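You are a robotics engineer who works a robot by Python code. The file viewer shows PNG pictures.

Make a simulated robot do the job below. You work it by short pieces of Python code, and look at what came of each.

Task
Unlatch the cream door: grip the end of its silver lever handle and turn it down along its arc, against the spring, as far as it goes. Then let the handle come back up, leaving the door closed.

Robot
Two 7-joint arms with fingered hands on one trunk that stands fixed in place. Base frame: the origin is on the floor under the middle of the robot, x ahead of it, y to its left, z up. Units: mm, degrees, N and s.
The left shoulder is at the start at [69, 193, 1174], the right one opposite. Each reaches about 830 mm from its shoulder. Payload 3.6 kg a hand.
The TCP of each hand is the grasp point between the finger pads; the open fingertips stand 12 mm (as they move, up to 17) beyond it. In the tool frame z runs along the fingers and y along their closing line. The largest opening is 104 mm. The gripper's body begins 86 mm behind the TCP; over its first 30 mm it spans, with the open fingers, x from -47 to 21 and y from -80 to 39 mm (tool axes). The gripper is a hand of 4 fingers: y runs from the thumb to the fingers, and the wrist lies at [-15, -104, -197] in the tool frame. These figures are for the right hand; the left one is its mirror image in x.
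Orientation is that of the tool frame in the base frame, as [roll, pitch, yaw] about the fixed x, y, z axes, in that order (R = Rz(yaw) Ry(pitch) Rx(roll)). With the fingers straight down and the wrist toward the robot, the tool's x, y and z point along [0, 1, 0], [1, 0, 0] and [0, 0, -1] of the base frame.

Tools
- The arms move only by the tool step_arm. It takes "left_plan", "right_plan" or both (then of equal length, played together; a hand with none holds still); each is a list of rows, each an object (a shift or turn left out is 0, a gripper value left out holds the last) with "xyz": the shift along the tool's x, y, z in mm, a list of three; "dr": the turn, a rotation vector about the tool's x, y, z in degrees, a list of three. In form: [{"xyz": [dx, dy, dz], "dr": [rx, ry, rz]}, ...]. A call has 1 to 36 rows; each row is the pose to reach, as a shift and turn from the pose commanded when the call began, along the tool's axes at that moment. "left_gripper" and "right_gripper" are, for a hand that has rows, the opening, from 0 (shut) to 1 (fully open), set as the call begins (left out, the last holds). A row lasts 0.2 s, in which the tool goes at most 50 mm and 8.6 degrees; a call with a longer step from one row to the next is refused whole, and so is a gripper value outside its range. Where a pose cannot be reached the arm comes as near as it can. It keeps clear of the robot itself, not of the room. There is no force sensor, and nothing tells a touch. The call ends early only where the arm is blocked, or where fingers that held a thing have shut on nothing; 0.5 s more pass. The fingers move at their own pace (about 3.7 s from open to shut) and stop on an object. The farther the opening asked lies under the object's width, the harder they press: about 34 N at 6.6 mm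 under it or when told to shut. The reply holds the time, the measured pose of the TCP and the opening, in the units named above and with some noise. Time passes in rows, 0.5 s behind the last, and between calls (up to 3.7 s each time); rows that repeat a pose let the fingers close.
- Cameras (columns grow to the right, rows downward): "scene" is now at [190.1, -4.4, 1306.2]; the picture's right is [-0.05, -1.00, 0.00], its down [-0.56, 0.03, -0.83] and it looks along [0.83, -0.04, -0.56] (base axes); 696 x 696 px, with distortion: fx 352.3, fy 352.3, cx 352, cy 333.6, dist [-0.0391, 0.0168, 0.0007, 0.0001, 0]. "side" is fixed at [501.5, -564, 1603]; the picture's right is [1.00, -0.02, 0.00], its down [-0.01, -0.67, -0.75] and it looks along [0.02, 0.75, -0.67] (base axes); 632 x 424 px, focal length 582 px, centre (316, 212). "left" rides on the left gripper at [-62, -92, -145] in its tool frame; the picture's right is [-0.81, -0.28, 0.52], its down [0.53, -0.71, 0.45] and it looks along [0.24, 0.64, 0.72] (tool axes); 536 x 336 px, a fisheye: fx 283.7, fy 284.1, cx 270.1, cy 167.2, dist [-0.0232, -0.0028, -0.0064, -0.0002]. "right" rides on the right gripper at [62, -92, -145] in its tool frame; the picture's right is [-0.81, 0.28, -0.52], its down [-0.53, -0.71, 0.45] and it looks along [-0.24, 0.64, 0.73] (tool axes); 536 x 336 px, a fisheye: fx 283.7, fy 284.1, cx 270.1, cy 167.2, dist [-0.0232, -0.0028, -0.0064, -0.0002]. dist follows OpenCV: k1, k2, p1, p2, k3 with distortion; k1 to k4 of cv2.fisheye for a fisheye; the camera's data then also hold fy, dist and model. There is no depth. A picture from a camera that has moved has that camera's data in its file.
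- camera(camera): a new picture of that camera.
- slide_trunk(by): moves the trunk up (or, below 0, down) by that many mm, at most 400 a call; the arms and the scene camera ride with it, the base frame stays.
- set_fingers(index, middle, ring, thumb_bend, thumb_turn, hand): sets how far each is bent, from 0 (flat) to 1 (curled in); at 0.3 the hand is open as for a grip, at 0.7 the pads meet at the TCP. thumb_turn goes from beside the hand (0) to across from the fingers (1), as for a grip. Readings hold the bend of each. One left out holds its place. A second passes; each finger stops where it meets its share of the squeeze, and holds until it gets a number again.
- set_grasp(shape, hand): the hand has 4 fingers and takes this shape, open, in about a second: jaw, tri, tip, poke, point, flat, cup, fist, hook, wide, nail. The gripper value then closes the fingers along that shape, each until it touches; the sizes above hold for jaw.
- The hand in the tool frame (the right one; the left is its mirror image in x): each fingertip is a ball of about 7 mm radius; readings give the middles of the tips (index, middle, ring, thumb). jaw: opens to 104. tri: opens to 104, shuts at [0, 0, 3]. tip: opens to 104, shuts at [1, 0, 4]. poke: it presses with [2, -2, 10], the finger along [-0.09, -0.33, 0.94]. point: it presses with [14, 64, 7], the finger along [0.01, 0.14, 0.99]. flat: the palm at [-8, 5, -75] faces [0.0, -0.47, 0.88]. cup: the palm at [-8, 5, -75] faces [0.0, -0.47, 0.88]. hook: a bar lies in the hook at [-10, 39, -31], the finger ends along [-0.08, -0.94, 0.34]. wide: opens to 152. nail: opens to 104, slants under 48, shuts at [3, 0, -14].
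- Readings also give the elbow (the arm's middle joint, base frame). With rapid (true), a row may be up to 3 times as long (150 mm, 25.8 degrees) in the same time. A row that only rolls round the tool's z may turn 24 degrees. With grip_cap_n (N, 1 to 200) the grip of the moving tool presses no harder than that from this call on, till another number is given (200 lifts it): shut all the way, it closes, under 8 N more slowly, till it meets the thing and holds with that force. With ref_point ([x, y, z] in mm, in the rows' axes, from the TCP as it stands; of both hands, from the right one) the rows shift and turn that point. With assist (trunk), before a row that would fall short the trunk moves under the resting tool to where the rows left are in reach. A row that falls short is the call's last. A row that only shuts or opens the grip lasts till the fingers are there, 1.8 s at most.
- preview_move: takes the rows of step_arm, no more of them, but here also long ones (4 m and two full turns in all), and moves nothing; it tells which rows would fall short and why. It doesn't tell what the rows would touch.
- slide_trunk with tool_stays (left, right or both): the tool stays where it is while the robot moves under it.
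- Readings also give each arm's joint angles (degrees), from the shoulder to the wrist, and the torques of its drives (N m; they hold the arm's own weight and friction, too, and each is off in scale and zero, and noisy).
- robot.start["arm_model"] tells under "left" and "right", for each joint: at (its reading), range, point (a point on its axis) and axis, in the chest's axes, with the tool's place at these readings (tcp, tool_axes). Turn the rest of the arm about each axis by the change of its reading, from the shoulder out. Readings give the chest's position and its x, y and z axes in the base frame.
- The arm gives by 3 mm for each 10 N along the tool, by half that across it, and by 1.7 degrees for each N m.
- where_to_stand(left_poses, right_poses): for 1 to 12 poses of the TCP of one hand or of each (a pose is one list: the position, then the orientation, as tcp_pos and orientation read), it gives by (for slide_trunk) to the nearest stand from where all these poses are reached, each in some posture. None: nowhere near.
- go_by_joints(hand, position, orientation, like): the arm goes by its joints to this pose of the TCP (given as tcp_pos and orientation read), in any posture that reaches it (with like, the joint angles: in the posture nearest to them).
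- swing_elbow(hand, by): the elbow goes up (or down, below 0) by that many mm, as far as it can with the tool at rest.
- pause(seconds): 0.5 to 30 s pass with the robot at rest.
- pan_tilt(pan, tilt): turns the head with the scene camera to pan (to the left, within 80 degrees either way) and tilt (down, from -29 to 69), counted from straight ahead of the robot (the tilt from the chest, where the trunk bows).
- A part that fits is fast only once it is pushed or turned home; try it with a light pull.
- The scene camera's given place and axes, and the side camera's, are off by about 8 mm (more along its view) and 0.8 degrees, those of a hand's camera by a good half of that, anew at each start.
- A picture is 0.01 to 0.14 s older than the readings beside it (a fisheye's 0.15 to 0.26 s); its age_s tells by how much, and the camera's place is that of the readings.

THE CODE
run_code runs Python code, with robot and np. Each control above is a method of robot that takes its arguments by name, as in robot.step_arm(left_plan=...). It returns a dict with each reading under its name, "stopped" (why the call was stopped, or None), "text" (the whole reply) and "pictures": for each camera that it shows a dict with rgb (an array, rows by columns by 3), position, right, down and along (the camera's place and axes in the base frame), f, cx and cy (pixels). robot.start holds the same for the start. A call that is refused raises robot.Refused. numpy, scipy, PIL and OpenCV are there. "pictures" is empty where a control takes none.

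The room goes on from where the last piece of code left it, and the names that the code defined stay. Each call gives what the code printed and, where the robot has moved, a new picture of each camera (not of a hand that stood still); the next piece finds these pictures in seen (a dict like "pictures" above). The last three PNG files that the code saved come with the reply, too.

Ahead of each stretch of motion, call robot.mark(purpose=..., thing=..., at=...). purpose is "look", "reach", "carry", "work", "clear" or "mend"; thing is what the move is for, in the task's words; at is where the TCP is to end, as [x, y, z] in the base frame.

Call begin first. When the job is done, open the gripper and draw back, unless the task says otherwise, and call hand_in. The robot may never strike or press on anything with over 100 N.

Request:
begin()

```text
The code runs in /workdir/runs/start0.
time_s: 0.0
left_tcp_pos: [440.1, 152.9, 1234.5]
left_orientation: [179.9, 0.1, 90.1]
left_finger_gap: 103.9
left_shape: jaw
left_bend: [0.3, 0.3, 0.3, 0.3, 0.97]
left_fingertips: [[-6.1, 58.3, 2.7], [10.5, 59.2, 4.2], [28.2, 60.4, -0.4], [-0.4, -59.4, 1.9]]
left_joint angles: [141.5, 47.6, -65.0, 115.0, 88.2, -107.4, 65.3]
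left_joint torques: [11.61, -2.26, 6.63, -3.23, -0.36, 0.25, 0.0]
left_elbow: [274.8, 405.5, 1280.2]
right_tcp_pos: [524.0, -288.2, 1151.0]
right_orientation: [179.8, 0.0, 90.0]
right_finger_gap: 103.8
right_shape: jaw
right_bend: [0.3, 0.3, 0.3, 0.3, 0.97]
right_fingertips: [[6.0, 58.0, 1.9], [-11.5, 58.8, 3.8], [-28.0, 58.8, 0.4], [-0.1, -58.8, 1.8]]
right_joint angles: [106.1, 57.7, -39.9, 106.4, -111.4, 102.0, -144.6]
right_joint torques: [9.45, 0.68, 8.84, 0.44, -0.31, -0.72, 0.12]
right_elbow: [253.8, -447.6, 1161.6]
trunk travel left (down, up): [-407.0, 129.0]
chest position: [51.9, 1.9, 1182.9]
chest axes: [[0.8859, 0.0, -0.4638], [0.0, 1.0, 0.0], [0.4638, 0.0, 0.8859]]
head pan, tilt: [-2.6, 33.9]
at 0 s; pictures: scene, right, left, side
```

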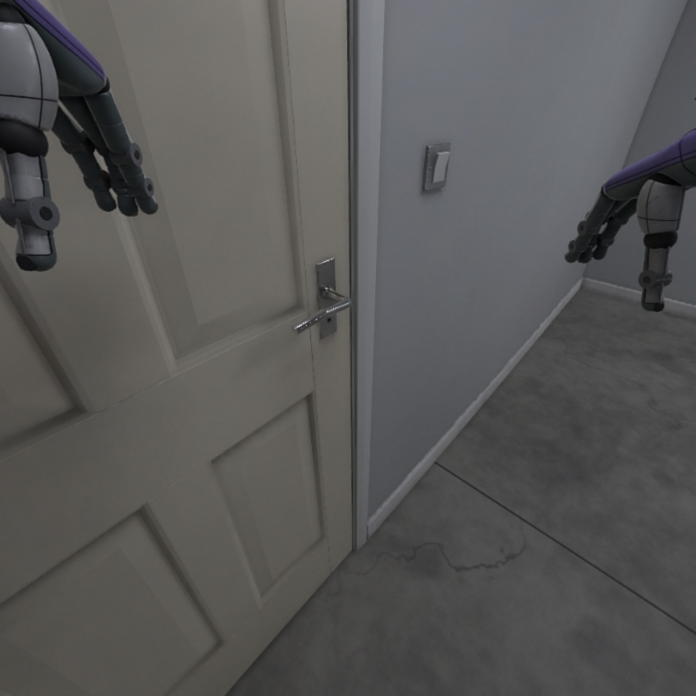

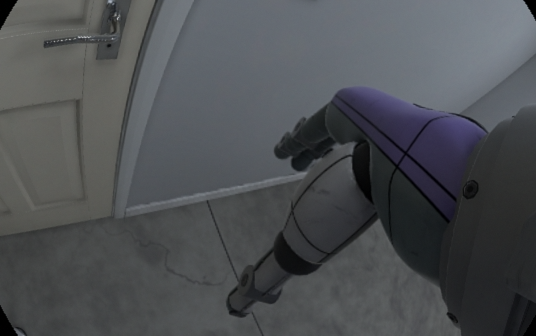

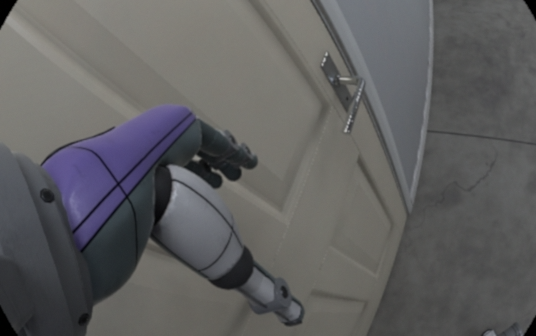

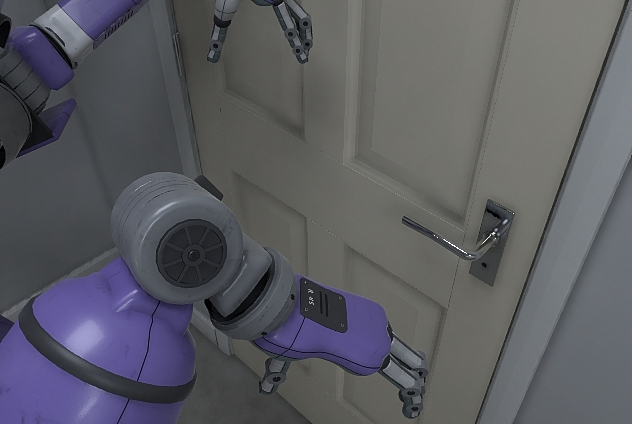

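```python
import numpy as np, cv2, json
from PIL import Image
P=robot.start['pictures']
for k,v in P.items():
    print(k,{a:b for a,b in v.items() if a!='rgb'})
print(robot.start.keys())
print(json.dumps(robot.start['arm_model'],default=str))
def crop(p,box,s,name):
    im=Image.fromarray(np.asarray(p['rgb']).astype(np.uint8)).crop(box)
    im=im.resize((im.width*s,im.height*s),Image.BICUBIC)
    a=np.asarray(im).astype(float)
    a=np.clip(a*1.5,0,255).astype(np.uint8)
    Image.fromarray(a).save(name)
crop(P['scene'],(280,245,370,345),10,'a.png')
crop(P['side'],(390,185,530,300),7,'b.png')
crop(P['right'],(30,0,140,70),9,'c.png')
```

```text
scene {'position': array([ 190.1,   -4.4, 1306.2]), 'right': array([-0.0454, -0.999 ,  0.    ]), 'down': array([-0.5569,  0.0253, -0.8302]), 'along': array([ 0.8294, -0.0377, -0.5574]), 'f': 352.3, 'cx': 352.0, 'cy': 333.6, 'fy': 352.3, 'dist': array([-0.0391,  0.0168,  0.0007,  0.0001,  0.    ]), 'model': 'radial', 'age_s': 0.033}
right {'position': array([ 432.9, -226.8, 1294.6]), 'right': array([ 0.2735, -0.8102,  0.5183]), 'down': array([-0.7134, -0.5323, -0.4556]), 'along': array([ 0.6451, -0.2452, -0.7237]), 'f': 283.7, 'cx': 270.1, 'cy': 167.2, 'fy': 284.1, 'dist': array([-0.0232, -0.0028, -0.0064, -0.0002]), 'model': 'fisheye', 'age_s': 0.204}
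left {'position': array([ 349.2,   90.1, 1380.4]), 'right': array([-0.2755, -0.8105, -0.5169]), 'down': array([-0.7134,  0.5327, -0.4552]), 'along': array([ 0.6443,  0.2433, -0.725 ]), 'f': 283.7, 'cx': 270.1, 'cy': 167.2, 'fy': 284.1, 'dist': array([-0.0232, -0.0028, -0.0064, -0.0002]), 'model': 'fisheye', 'age_s': 0.196}
side {'position': array([ 501.5, -564. , 1603. ]), 'right': array([ 0.9998, -0.0214,  0.    ]), 'down': array([-0.0142, -0.6654, -0.7463]), 'along': array([ 0.0159,  0.7462, -0.6656]), 'f': 582.5, 'cx': 316.0, 'cy': 212.0, 'age_s': 0.03}
dict_keys(['stopped', 'text', 'time_s', 'left_tcp_pos', 'left_orientation', 'left_finger_gap', 'left_shape', 'left_bend', 'left_fingertips', 'left_joint angles', 'left_joint torques', 'left_elbow', 'right_tcp_pos', 'right_orientation', 'right_finger_gap', 'right_shape', 'right_bend', 'right_fingertips', 'right_joint angles', 'right_joint torques', 'right_elbow', 'trunk travel left (down, up)', 'chest position', 'chest axes', 'head pan, tilt', 'pictures', 'arm_model'])
{"left": {"at": [141.48, 47.58, -65.03, 114.97, 88.2, -107.42, 65.28], "range": [[-66.0, 170.0], [-23.0, 147.0], [-147.0, 147.0], [2.0, 144.0], [-164.0, 164.0], [-115.0, 115.0], [-172.0, 172.0]], "point": [[20.0, 124.6, 0.0], [20.0, 192.6, 0.0], [59.3, 261.7, 49.4], [153.6, 405.1, 187.6], [156.7, 337.2, 256.4], [137.3, 167.6, 352.4], [187.0, 167.6, 328.8]], "axis": [[0.0, -1.0, 0.0], [-0.7823, 0.0, 0.6228], [-0.4202, -0.7382, -0.5278], [0.9033, -0.2847, -0.3209], [0.0989, 0.866, -0.4901], [-0.3889, -0.4197, -0.8201], [-0.9036, -0.0001, 0.4284]], "slides": [false, false, false, false, false, false, false], "tcp": [321.3, 152.6, 226.1], "tool_axes": [[-0.0008, 1.0, -0.0015], [0.886, 0.0014, 0.4638], [0.4638, -0.001, -0.886]]}, "right": {"at": [106.05, 57.73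, -39.91, 106.37, -111.37, 102.05, -144.57], "range": [[-66.0, 170.0], [-23.0, 147.0], [-147.0, 147.0], [2.0, 144.0], [-164.0, 164.0], [-115.0, 115.0], [-172.0, 172.0]], "point": [[20.0, -124.6, 0.0], [20.0, -192.6, 0.0], [68.0, -271.8, 13.8], [189.1, -446.4, 71.9], [220.0, -415.0, 158.0], [249.8, -304.0, 316.5], [299.5, -304.0, 293.0]], "axis": [[0.0, -1.0, 0.0], [0.2765, 0.0, -0.961], [0.5131, -0.8456, 0.1476], [-0.8007, -0.4095, 0.4373], [0.1521, 0.567, 0.8095], [-0.2478, 0.8148, -0.5242], [0.904, -0.0002, -0.4276]], "slides": [false, false, false, false, false, false, false], "tcp": [433.9, -289.0, 190.4], "tool_axes": [[0.0001, 1.0, -0.0001], [0.8855, -0.0001, 0.4646], [0.4646, -0.0001, -0.8855]]}}
at 0 s; pictures: a.png, b.png, c.png
```

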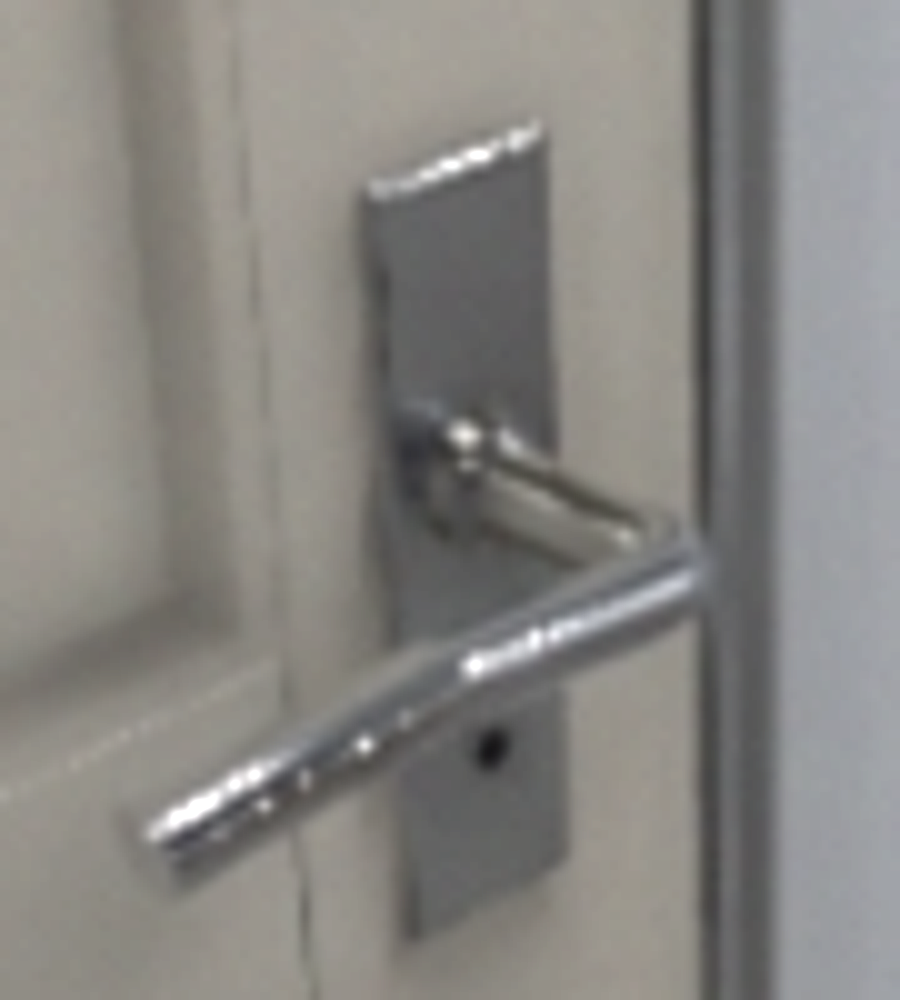

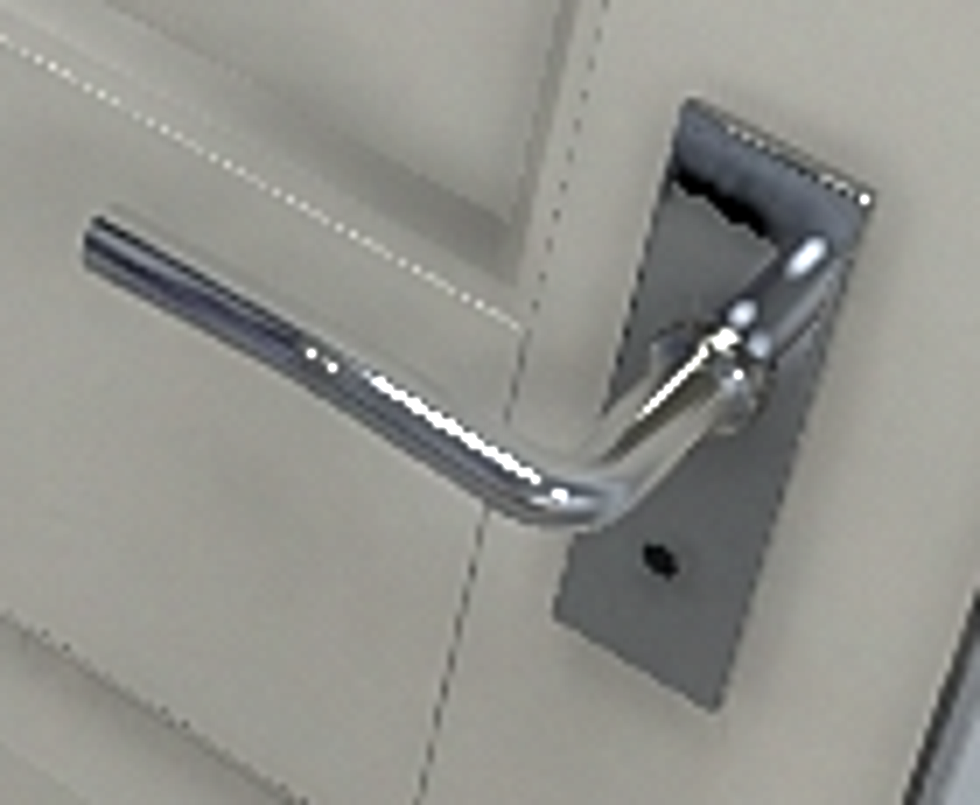

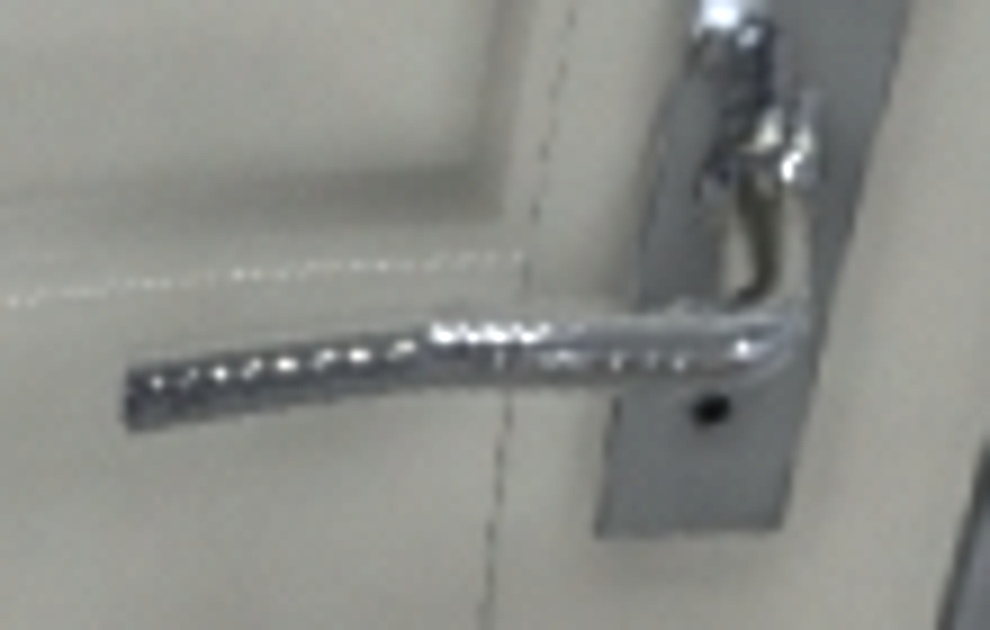

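```python
crop(P['left'],(305,40,385,145),9,'a.png')
def ray(p,u,v):
    K=np.array([[p['f'],0,p['cx']],[0,p.get('fy',p['f']),p['cy']],[0,0,1.]])
    pt=np.array([[[u,v]]],float)
    if p.get('model')=='fisheye':
        x,y=cv2.fisheye.undistortPoints(pt,K,np.array(p['dist'],float))[0,0]
    elif 'dist' in p:
        x,y=cv2.undistortPoints(pt,K,np.array(p['dist'],float))[0,0]
    else:
        x,y=(u-p['cx'])/p['f'],(v-p['cy'])/p['f']
    d=x*np.array(p['right'])+y*np.array(p['down'])+np.array(p['along'])
    return np.array(p['position'],float),d/np.linalg.norm(d)
def proj(p,X):
    X=np.atleast_2d(X)-np.array(p['position'])
    c=np.stack([X@p['right'],X@p['down'],X@p['along']],1)
    K=np.array([[p['f'],0,p['cx']],[0,p.get('fy',p['f']),p['cy']],[0,0,1.]])
    if p.get('model')=='fisheye':
        return cv2.fisheye.projectPoints(c[:,None,:].copy(),np.zeros(3),np.zeros(3),K,np.array(p['dist'],float))[0][:,0]
    return cv2.projectPoints(c,np.zeros(3),np.zeros(3),K,np.array(p.get('dist',np.zeros(5)),float))[0][:,0]
def tri(obs):
    A=np.zeros((3,3));b=np.zeros(3);rs=[]
    for p,uv in obs:
        o,d=ray(p,*uv);M=np.eye(3)-np.outer(d,d);A+=M;b+=M@o;rs.append((o,M))
    X=np.linalg.solve(A,b)
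    return X,[round(float(np.linalg.norm(M@(X-o))),1) for o,M in rs]
S=lambda x,y:(280+x/10-.5,245+y/10-.5)
D=lambda x,y:(390+x/7-.5,185+y/7-.5)
Rr=lambda x,y:(30+x/9-.5,y/9-.5)
pts={
'tip':dict(scene=S(160,852),side=D(90,240),right=Rr(127,396)),
'key':dict(scene=S(491,748),side=D(660,560),right=Rr(711,410)),
'BL':dict(scene=S(412,942),side=D(554,615),right=Rr(596,538)),
'BR':dict(scene=S(568,860),side=D(716,713),right=Rr(780,528)),
'TL':dict(scene=S(370,192),side=D(686,101)),
'TR':dict(scene=S(545,127),side=D(873,196)),
}
for k,o in pts.items():
    X,e=tri([(P[c],uv) for c,uv in o.items()]);print(k,X.round(1),e)
```

```text
tip [ 641.9   62.7 1016.9] [4.2, 8.5, 5.1]
key [760.3  16.8 963.4] [6.1, 9.7, 4.2]
BL [747.4  32.8 928.4] [6.1, 10.0, 4.8]
BR [775.4   3.5 928.9] [7.3, 10.0, 3.7]
TL [ 746.9   33.5 1081. ] [6.7, 6.7]
TR [ 775.4    4.4 1081. ] [7.1, 7.1]
at 0 s; pictures: a.png
```

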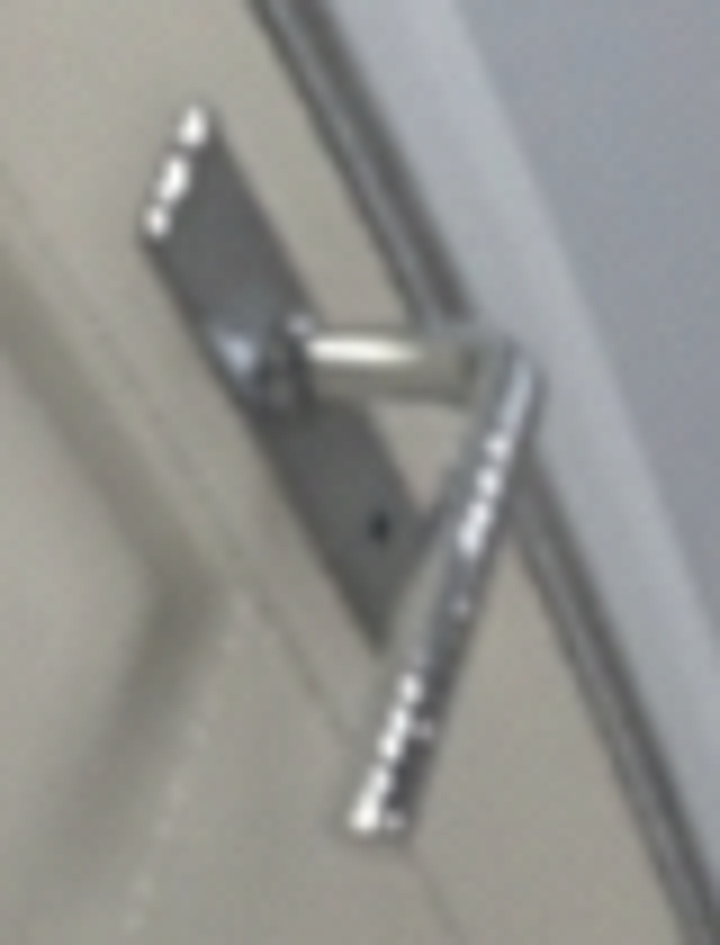

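```python
def avgpic(c,n=6):
    ps=[robot.camera(camera=c)['pictures'][c] for i in range(n)]
    p=dict(ps[0]);p['rgb']=np.mean([np.asarray(q['rgb'],float) for q in ps],0)
    for k in ['position','right','down','along']:
        p[k]=np.mean([q[k] for q in ps],0)
    print(c,np.std([q['position'] for q in ps],0),p['position'],p['along'])
    return p
Q={c:avgpic(c) for c in ['scene','side','left','right']}
def crop(p,box,s,name,g=1.6):
    a=np.asarray(p['rgb'],np.float32)[box[1]:box[3],box[0]:box[2]]
    a=cv2.resize(a,None,fx=s,fy=s,interpolation=cv2.INTER_CUBIC)
    Image.fromarray(np.clip(a*g,0,255).astype(np.uint8)).save(name)
crop(Q['scene'],(150,280,470,620),3,'a.png',2)
crop(Q['right'],(0,0,300,320),3,'b.png',2)
crop(Q['left'],(230,40,536,336),3,'c.png',1.8)
```

```text
scene [0.0000000e+00 8.8817842e-16 0.0000000e+00] [ 190.1   -4.4 1306.2] [ 0.8294 -0.0377 -0.5574]
side [0. 0. 0.] [ 501.5 -564.  1603. ] [ 0.0159  0.7462 -0.6656]
left [0.00000000e+00 1.42108547e-14 2.27373675e-13] [ 349.2   90.1 1380.4] [ 0.6443  0.2433 -0.725 ]
right [5.68434189e-14 2.84217094e-14 2.27373675e-13] [ 432.9 -226.8 1294.6] [ 0.6451 -0.2452 -0.7237]
at 0 s; pictures: a.png, b.png, c.png
```

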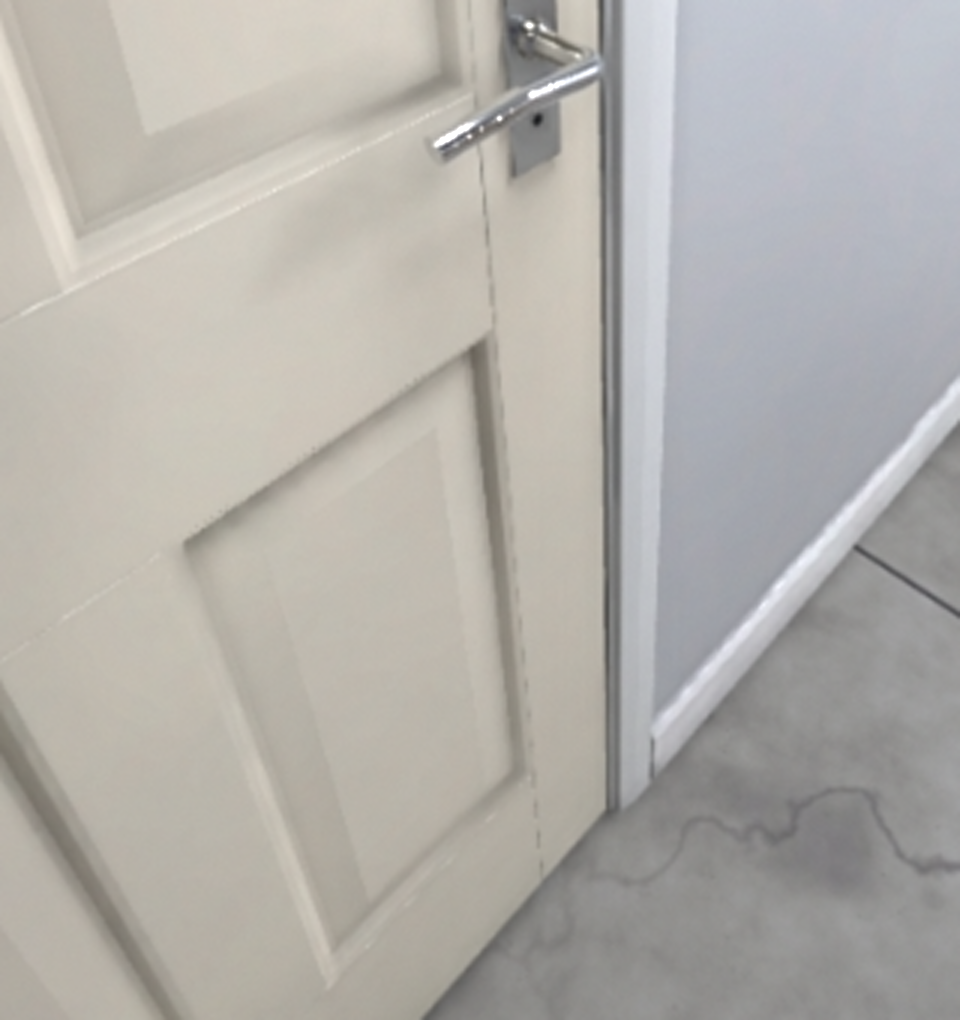

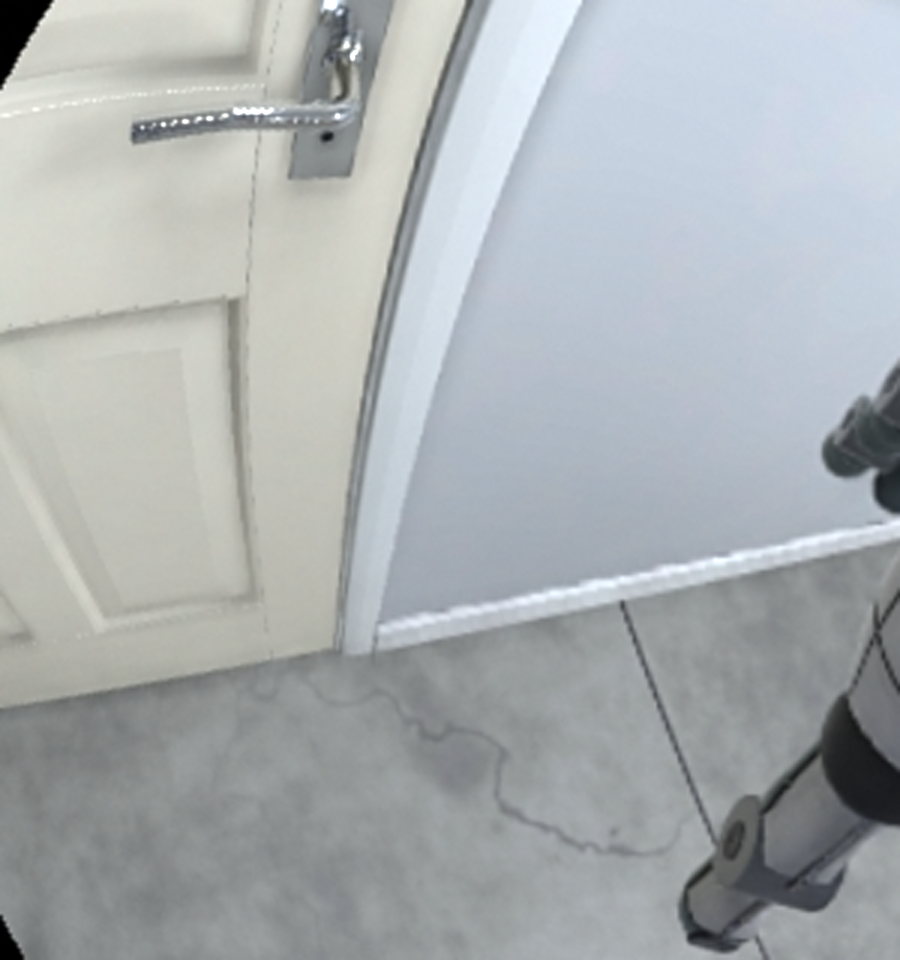

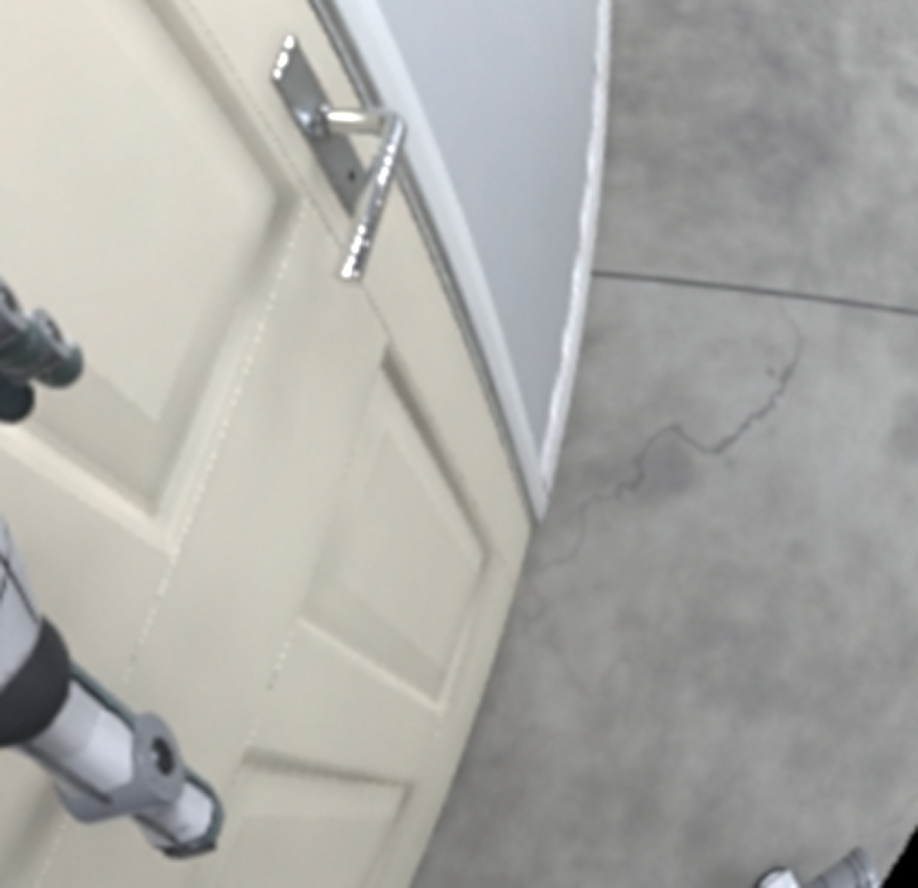

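```python
crop(Q['side'],(300,120,600,424),3,'a.png',1.8)
crop(Q['scene'],(340,440,560,600),5,'b.png',2.4)
crop(Q['side'],(390,185,530,300),7,'c.png',1.6)
```

```text
at 0 s; pictures: a.png, b.png, c.png
```

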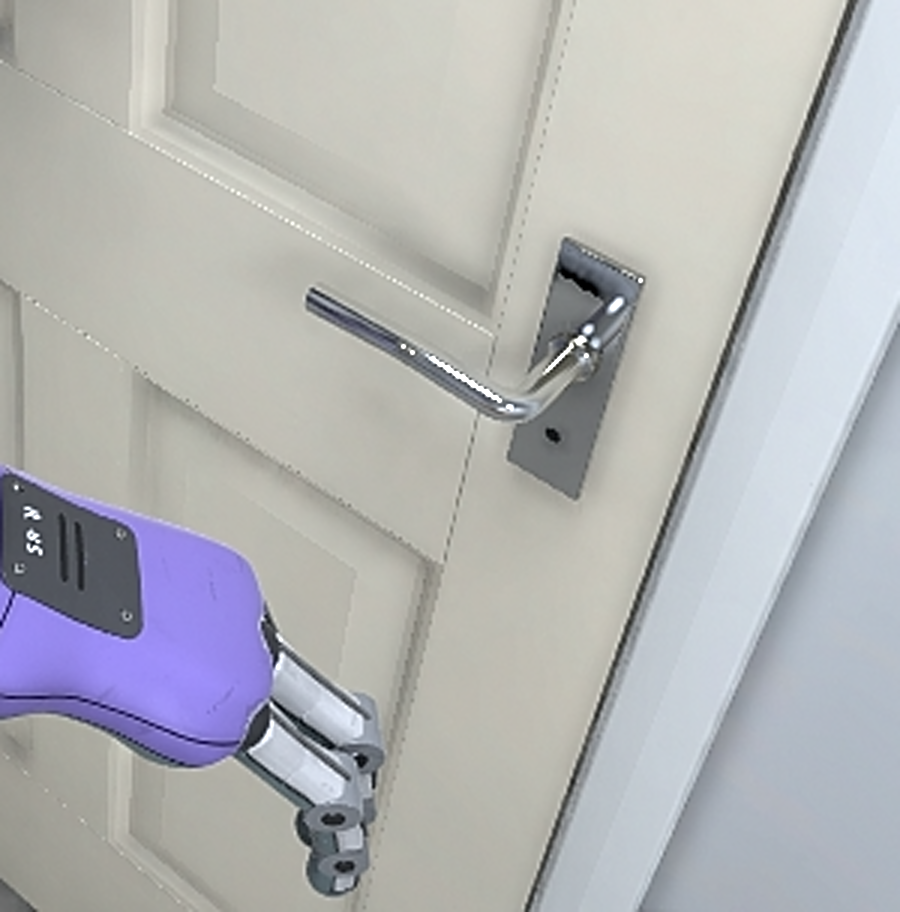

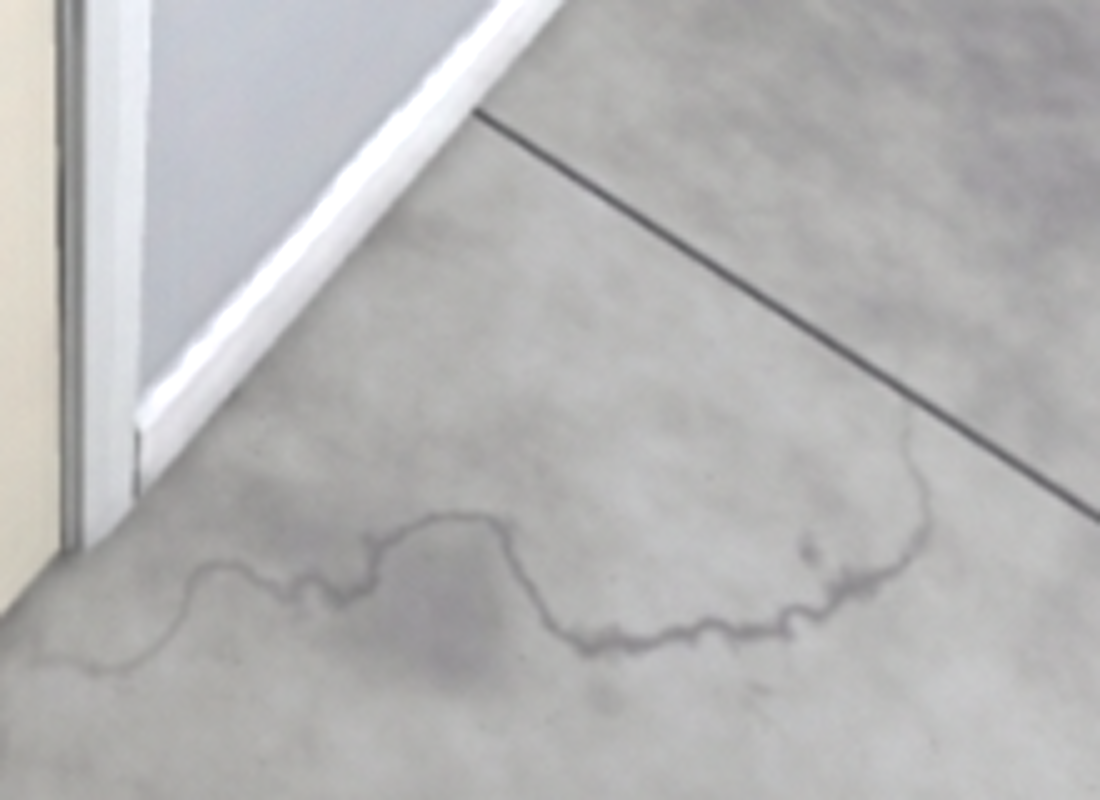

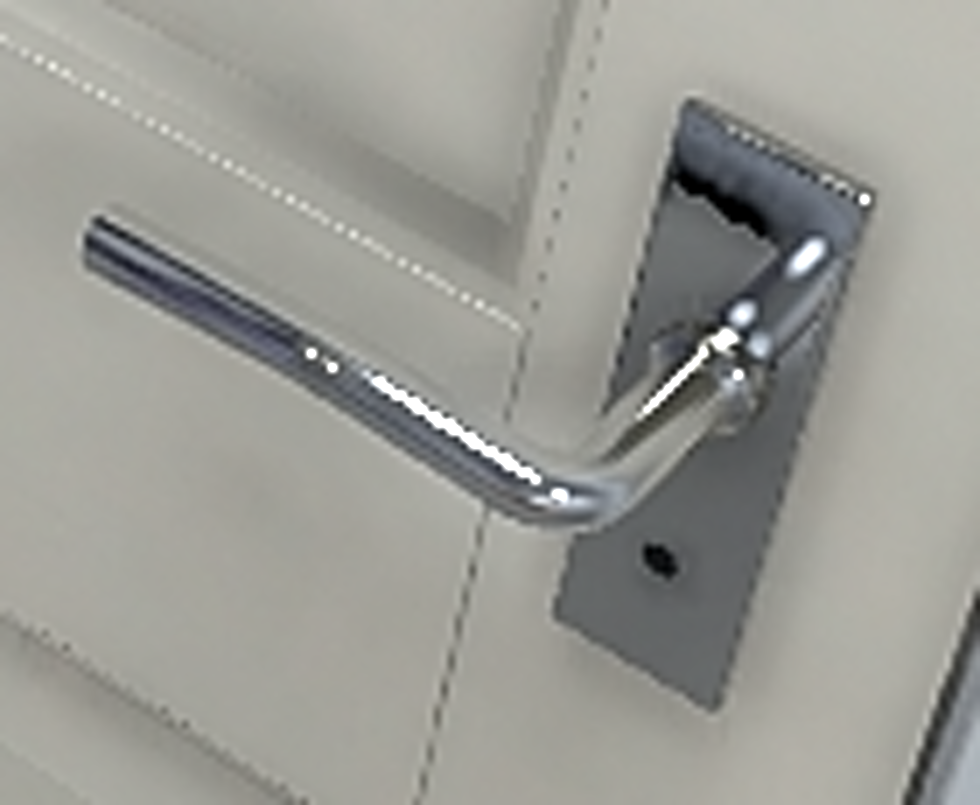

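```python
from scipy.spatial.transform import Rotation as Rot
from scipy.optimize import least_squares
mk=lambda x0,y0,s:(lambda x,y:(x0+x/s-.5,y0+y/s-.5))
L=mk(305,40,9);S3=mk(150,280,3);R3=mk(0,0,3);L3=mk(230,40,3);D3=mk(300,120,3);S5=mk(340,440,5)
pts['tip']['left']=L(378,828);pts['key']['left']=L(379,526);pts['BL']['left']=L(378,655);pts['TL']['left']=L(150,238);pts['TR']['left']=L(204,103)
pts.update({
'UR':dict(scene=S3(473,93),right=R3(264,86),left=L3(306,198),side=D3(494,334)),
'UL':dict(scene=S3(64,293),left=L3(174,554),side=D3(130,134)),
'LR':dict(scene=S3(494,328),right=R3(246,295),left=L3(389,340),side=D3(442,564)),
'LL':dict(scene=S3(180,541),left=L3(299,620),side=D3(133,367)),
'fj':dict(scene=S5(474,110),right=R3(622,601),left=L3(592,273)),
'fs':dict(scene=S5(809,548),right=R3(614,832),left=L3(771,372)),
'fk':dict(scene=S5(502,524),right=R3(506,750),left=L3(677,427)),
'fm':dict(scene=S5(343,602),right=R3(436,740),left=L3(634,487)),
})
def adj(p,d):
    q=dict(p);R=Rot.from_rotvec(np.radians(d[3:])).as_matrix()
    q['position']=np.array(p['position'])+d[:3]
    for k in ['right','down','along']:q[k]=R@np.array(p[k])
    return q
cams=['scene','side','left','right']
def Rof(o):return Rot.from_euler('xyz',o,degrees=True).as_matrix()
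def tips(r,h):return np.array(r[h+'_tcp_pos'])+np.array(r[h+'_fingertips'])@Rof(r[h+'_orientation']).T
def model(g):
    # door frame: origin at keyhole xy, a along the lever, n out of the door
    yaw=np.radians(g[2]);a=np.array([np.cos(yaw),np.sin(yaw),0]);n=np.array([-np.sin(yaw),np.cos(yaw),0]);o=np.array([g[0],g[1],0]);z=np.array([0,0,1.])
    W=lambda A,N,Z:o+A*a+N*n+Z*z
    w,zb,zt,zk,dn,aR,aL,zU,zL=g[3:12]
    M=dict(key=W(0,0,zk),BL=W(w,0,zb),BR=W(-w,0,zb),TL=W(w,0,zt),TR=W(-w,0,zt),UR=W(aR,dn,zU),UL=W(aL,dn,zU),LR=W(aR,dn,zL),LL=W(aL,dn,zL),tip=W(*g[12:15]))
    for i,k in enumerate(['fj','fs','fk','fm']):M[k]=np.array([g[15+2*i],g[16+2*i],0])
    return M,W,a,n
g0=[760,17,134,20,928,1081,963,-5,50,300,980,780,116,52,1017]
for k in ['fj','fs','fk','fm']:
    X,e=tri([(P[c],uv) for c,uv in pts[k].items()]);print(k,X,e);g0+=list(X[:2])
extra=[]
def res(x):
    M=model(x[24:])[0];r=[]
    C={c:adj(P[c],x[6*i:6*i+6]) for i,c in enumerate(cams)}
    for k,o in pts.items():
        for c,uv in o.items():r+=list((proj(C[c],M[k])[0]-uv)/0.5)
    for c,X,uv,s in extra:r+=list((proj(C[c],X)[0]-uv)/s)
    for i,c in enumerate(cams):
        f=1 if i<2 else .55
        r+=list(x[6*i:6*i+3]/(5*f))+list(x[6*i+3:6*i+6]/(.5*f))
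    return np.array(r)
sol=least_squares(res,np.r_[np.zeros(24),g0])
np.set_printoptions(suppress=True,precision=2,linewidth=150)
print(sol.x[:24].reshape(4,6));print(sol.x[24:]);print(sol.cost,sol.fun)
print(np.sqrt(np.diag(np.linalg.inv(sol.jac.T@sol.jac)))[24:])
C={c:adj(Q[c],sol.x[6*i:6*i+6]) for i,c in enumerate(cams)}
def overlay(p,box,s,name,X,rad=None,g=1.8):
    a=np.asarray(p['rgb'],np.float32)[box[1]:box[3],box[0]:box[2]]
    a=np.clip(cv2.resize(a,None,fx=s,fy=s,interpolation=cv2.INTER_CUBIC)*g,0,255).astype(np.uint8).copy()
    X=np.atleast_2d(X)
    for x,uv in zip(X,proj(p,X)):
        c=(int(round((uv[0]+.5-box[0])*s)),int(round((uv[1]+.5-box[1])*s)))
        cv2.circle(a,c,2,(255,0,0),-1)
        if rad:cv2.circle(a,c,int(rad*p['f']/np.linalg.norm(x-p['position'])*s),(0,255,0),1)
    Image.fromarray(a).save(name)
TL_,TR_=tips(robot.start,'left'),tips(robot.start,'right')
overlay(C['scene'],(0,160,180,290),5,'a.png',TL_,7,2.5)
overlay(C['scene'],(550,210,696,330),6,'b.png',TR_,7,2.5)
overlay(C['side'],(190,0,440,424),3,'c.png',np.r_[TL_,TR_],7)
```

```text
fj [1206.55643266 -425.89372449  -97.97252628] [13.9, 8.2, 8.5]
fs [ 803.73741089 -584.38555431  -91.18463377] [12.9, 7.2, 9.4]
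fk [ 837.317342   -360.84574422  -95.86890432] [13.1, 9.4, 6.0]
fm [ 816.32528366 -246.33813063 -175.98036547] [6.8, 3.8, 6.4]
[[ 8.49 -2.61 -2.73  0.56 -0.16  0.68]
 [ 1.44  8.   -4.61 -0.41  0.71 -0.24]
 [-1.01 -3.18  1.81  0.4   0.47 -0.26]
 [-1.99  1.54  2.5   0.9   0.47  0.03]]
[ 757.85   21.51  135.03   19.88  930.46 1078.34  962.56   -4.76   45.18  279.95  999.02  817.22  115.14   53.64 1019.12 1138.43 -382.49  768.52
 -533.36  797.23 -324.23  752.63 -207.96]
146.44830464117987 [-0.03  0.04  0.84 -0.61 -0.38  0.2   0.79  0.25 -0.47  0.43  1.12  0.13  0.29  0.16 -1.17  0.1   1.59 -0.88  1.   -0.03  1.32 -0.69  4.4   5.3
  0.5  -1.67  0.61 -0.91  0.88 -0.22 -0.33  0.71 -0.93  0.35 -0.95 -0.43 -0.75  0.14 -1.59 -0.08 -0.97 -0.97 -1.15  0.37 -1.88 -0.43  0.12 -2.02
 -0.79 -0.46  5.45 -1.86  1.24 -1.65  2.95  1.2  -0.43  0.12  0.86  0.93 -0.7  -2.39 -0.23  1.64 -6.06  3.27 -2.94  1.94 -2.96 -1.23  0.41 -0.29
  0.41  0.12 -0.63  0.98 -0.56  1.16  1.56 -0.66 -0.43 -0.03 -0.36 -0.54  0.35  1.71 -0.99  0.1   1.95 -1.58 -4.75 -1.06  2.22 -0.65  1.7  -0.52
 -0.55  1.12 -0.31  1.37  0.29  1.6  -0.92 -0.81  1.43 -0.48 -0.37 -1.15  0.66  1.46  1.71 -0.93 -0.72  0.56  0.91  3.27  1.73  0.11]
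[3.   2.47 0.25 0.28 3.2  2.51 3.06 0.83 0.52 1.68 2.89 3.91 0.86 0.94 2.76 5.14 4.46 4.32 4.06 4.29 3.87 4.22 3.75]
at 0 s; pictures: a.png, b.png, c.png
```

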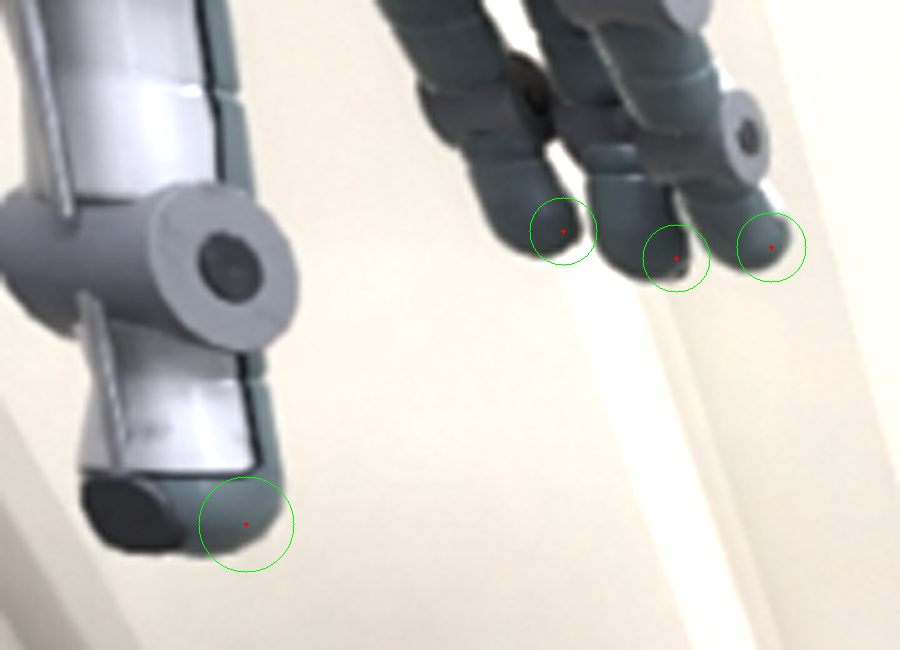

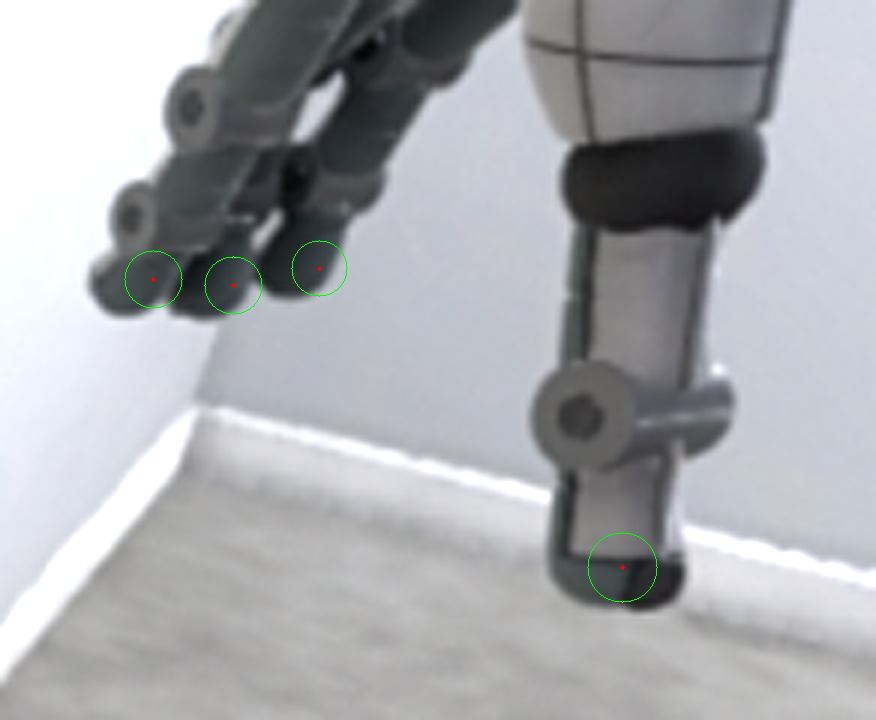

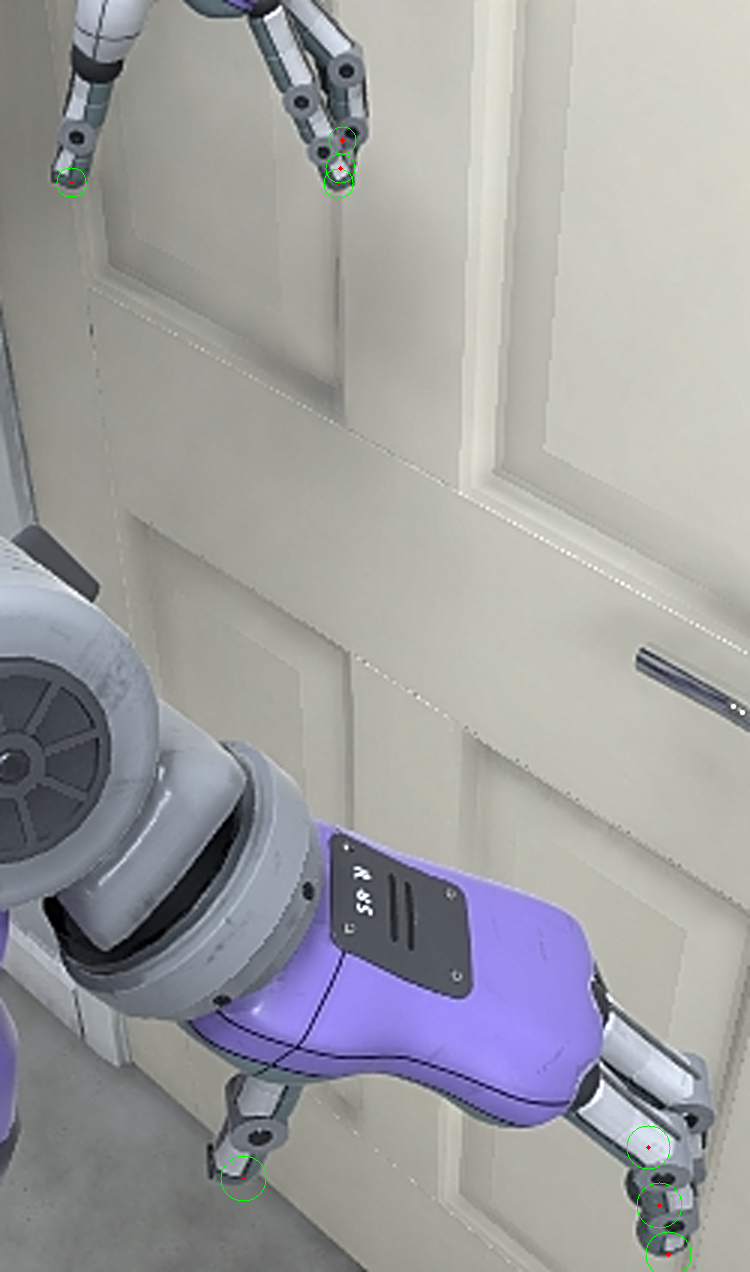

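```python
A_=mk(0,160,5);B_=mk(550,210,6);C_=mk(190,0,3)
extra=[('scene',TL_[3],A_(220,505),2),('scene',TL_[0],A_(752,236),1.2),('scene',TL_[1],A_(650,246),1.2),('scene',TL_[2],A_(542,222),1.2),
('scene',TR_[3],B_(605,570),1.5),('scene',TR_[0],B_(122,286),1.2),('scene',TR_[1],B_(200,291),1.2),('scene',TR_[2],B_(292,269),1.2),
('side',TL_[3],C_(72,175),1.2),('side',TL_[0],C_(336,176),1.2),('side',TR_[3],C_(238,1162),1.5),('side',TR_[2],C_(660,1236),1.5)]
old_model=model
def model(g):
    M,W,a,n=old_model(g)
    for k in ['fj','fs','fk','fm']:M[k][2]=g[23]
    return M,W,a,n
sol=least_squares(res,np.r_[sol.x[:47],0],loss='soft_l1',f_scale=1.5)
print(sol.x[:24].reshape(4,6));print(sol.x[24:]);print(sol.cost,sol.fun)
C={c:adj(Q[c],sol.x[6*i:6*i+6]) for i,c in enumerate(cams)}
M,W,a,n=model(sol.x[24:]);print(M)
for k,o in pts.items():
    X,e=tri([(C[c],uv) for c,uv in o.items()]);print(k,X.round(1),e)
g=sol.x[24:]
line=[W(A,g[13],g[14]) for A in np.linspace(0,g[12],8)]+[W(0,N,g[14]) for N in (0,10,20,30,40)]
overlay(C['scene'],(280,245,370,345),10,'a.png',line+list(M.values()),None,1.5)
overlay(C['side'],(390,185,530,300),7,'b.png',line+list(M.values()),None,1.5)
overlay(C['right'],(30,0,140,70),9,'c.png',line+list(M.values()),None,1.5)
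```

```text
[[ 7.57 -4.45 -3.34  0.26 -0.17  0.52]
 [ 1.8   3.34 -1.63 -0.67  0.64 -0.28]
 [-1.85 -7.58  0.47  0.25  0.25 -0.1 ]
 [-1.84  0.96  2.74  0.05  0.15  0.04]]
[ 760.66   16.71  135.17   20.15  926.98 1076.63  960.14   -5.21   44.74  281.57  995.89  813.14  116.01   53.56 1016.41 1180.95 -411.1   793.39
 -569.11  822.96 -349.69  775.08 -225.51  -58.99]
83.97905696237903 [ 0.34  0.15  0.66 -0.5  -0.09 -0.43  0.76  0.9  -0.78  0.17  0.96 -0.16  0.22  0.15 -0.8   0.65  1.11 -0.32  0.33  0.18  0.48 -0.23  4.94  6.52
  0.09 -1.2   0.34 -0.42  0.36  0.58  0.    0.37 -0.9   0.25 -0.54 -0.22 -0.34 -0.17 -1.01  0.16 -0.4  -0.85 -0.74  0.45 -0.78 -0.45  0.62 -1.69
 -0.03  0.3   6.01 -1.77  1.04 -1.43  2.29  0.92 -1.04 -0.06 -0.58  0.48 -0.49 -1.69 -0.04  1.51 -6.75  3.54 -3.28  2.86 -3.85 -2.01  0.07 -0.38
  0.22  0.5  -0.45  0.52 -0.44  1.14  1.28 -0.69 -0.08 -0.22 -0.28 -0.22  0.36  1.68 -0.9  -0.01  0.86 -0.4  -5.66 -1.39  1.65  0.09 -0.28  0.57
 -0.13  0.37  1.01  0.48  0.05 -0.11 -1.68 -0.26  0.9  -0.78  1.07 -0.55  0.22  0.13 -0.78 -0.23 -0.23 -0.19  0.45 -0.34 -0.   -0.35  1.51 -0.89
 -0.67  0.52 -0.35  1.03  0.36  0.67 -0.33 -1.35  1.28 -0.57 -0.67 -2.76  0.17  0.9   0.9  -0.37 -0.67  0.35  1.    0.18  0.55  0.16]
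{'key': array([760.66,  16.71, 960.14]), 'BL': array([746.37,  30.91, 926.98]), 'BR': array([774.95,   2.51, 926.98]), 'TL': array([ 746.37,   30.91, 1076.63]), 'TR': array([ 774.95,    2.51, 1076.63]), 'UR': array([732.6 ,  51.95, 995.89]), 'UL': array([564.65, 218.92, 995.89]), 'LR': array([732.6 ,  51.95, 813.14]), 'LL': array([564.65, 218.92, 813.14]), 'tip': array([ 640.62,   60.51, 1016.41]), 'fj': array([1180.95, -411.1 ,  -58.99]), 'fs': array([ 793.39, -569.11,  -58.99]), 'fk': array([ 822.96, -349.69,  -58.99]), 'fm': array([ 775.08, -225.51,  -58.99])}
tip [ 640.7   60.5 1016.5] [0.3, 0.7, 0.4, 0.9]
key [759.5  15.9 961.2] [0.1, 0.2, 0.2, 0.2]
BL [747.9  31.4 928.2] [2.2, 2.2, 2.4, 6.6]
BR [774.9   2.9 926.3] [0.6, 0.2, 0.8]
TL [ 746.6   30.8 1076.6] [0.3, 0.4, 0.6]
TR [ 775.3    2.5 1076.2] [0.3, 0.6, 0.7]
UR [733.   52.2 995.3] [1.1, 0.8, 1.4, 0.5]
UL [563.  220.9 996. ] [1.3, 1.2, 0.6]
LR [732.1  51.9 813.6] [1.0, 1.1, 2.0, 1.2]
LL [566.9 214.2 814.2] [0.4, 1.5, 1.2]
fj [1177.5 -409.8  -52.9] [1.5, 1.2, 1.4]
fs [ 786.3 -561.8  -40.1] [1.2, 1.1, 1.5]
fk [ 820.1 -347.8  -49.8] [1.6, 3.7, 2.2]
fm [ 798.9 -236.7 -125.2] [4.2, 3.8, 1.4]
at 0 s; pictures: a.png, b.png, c.png
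```

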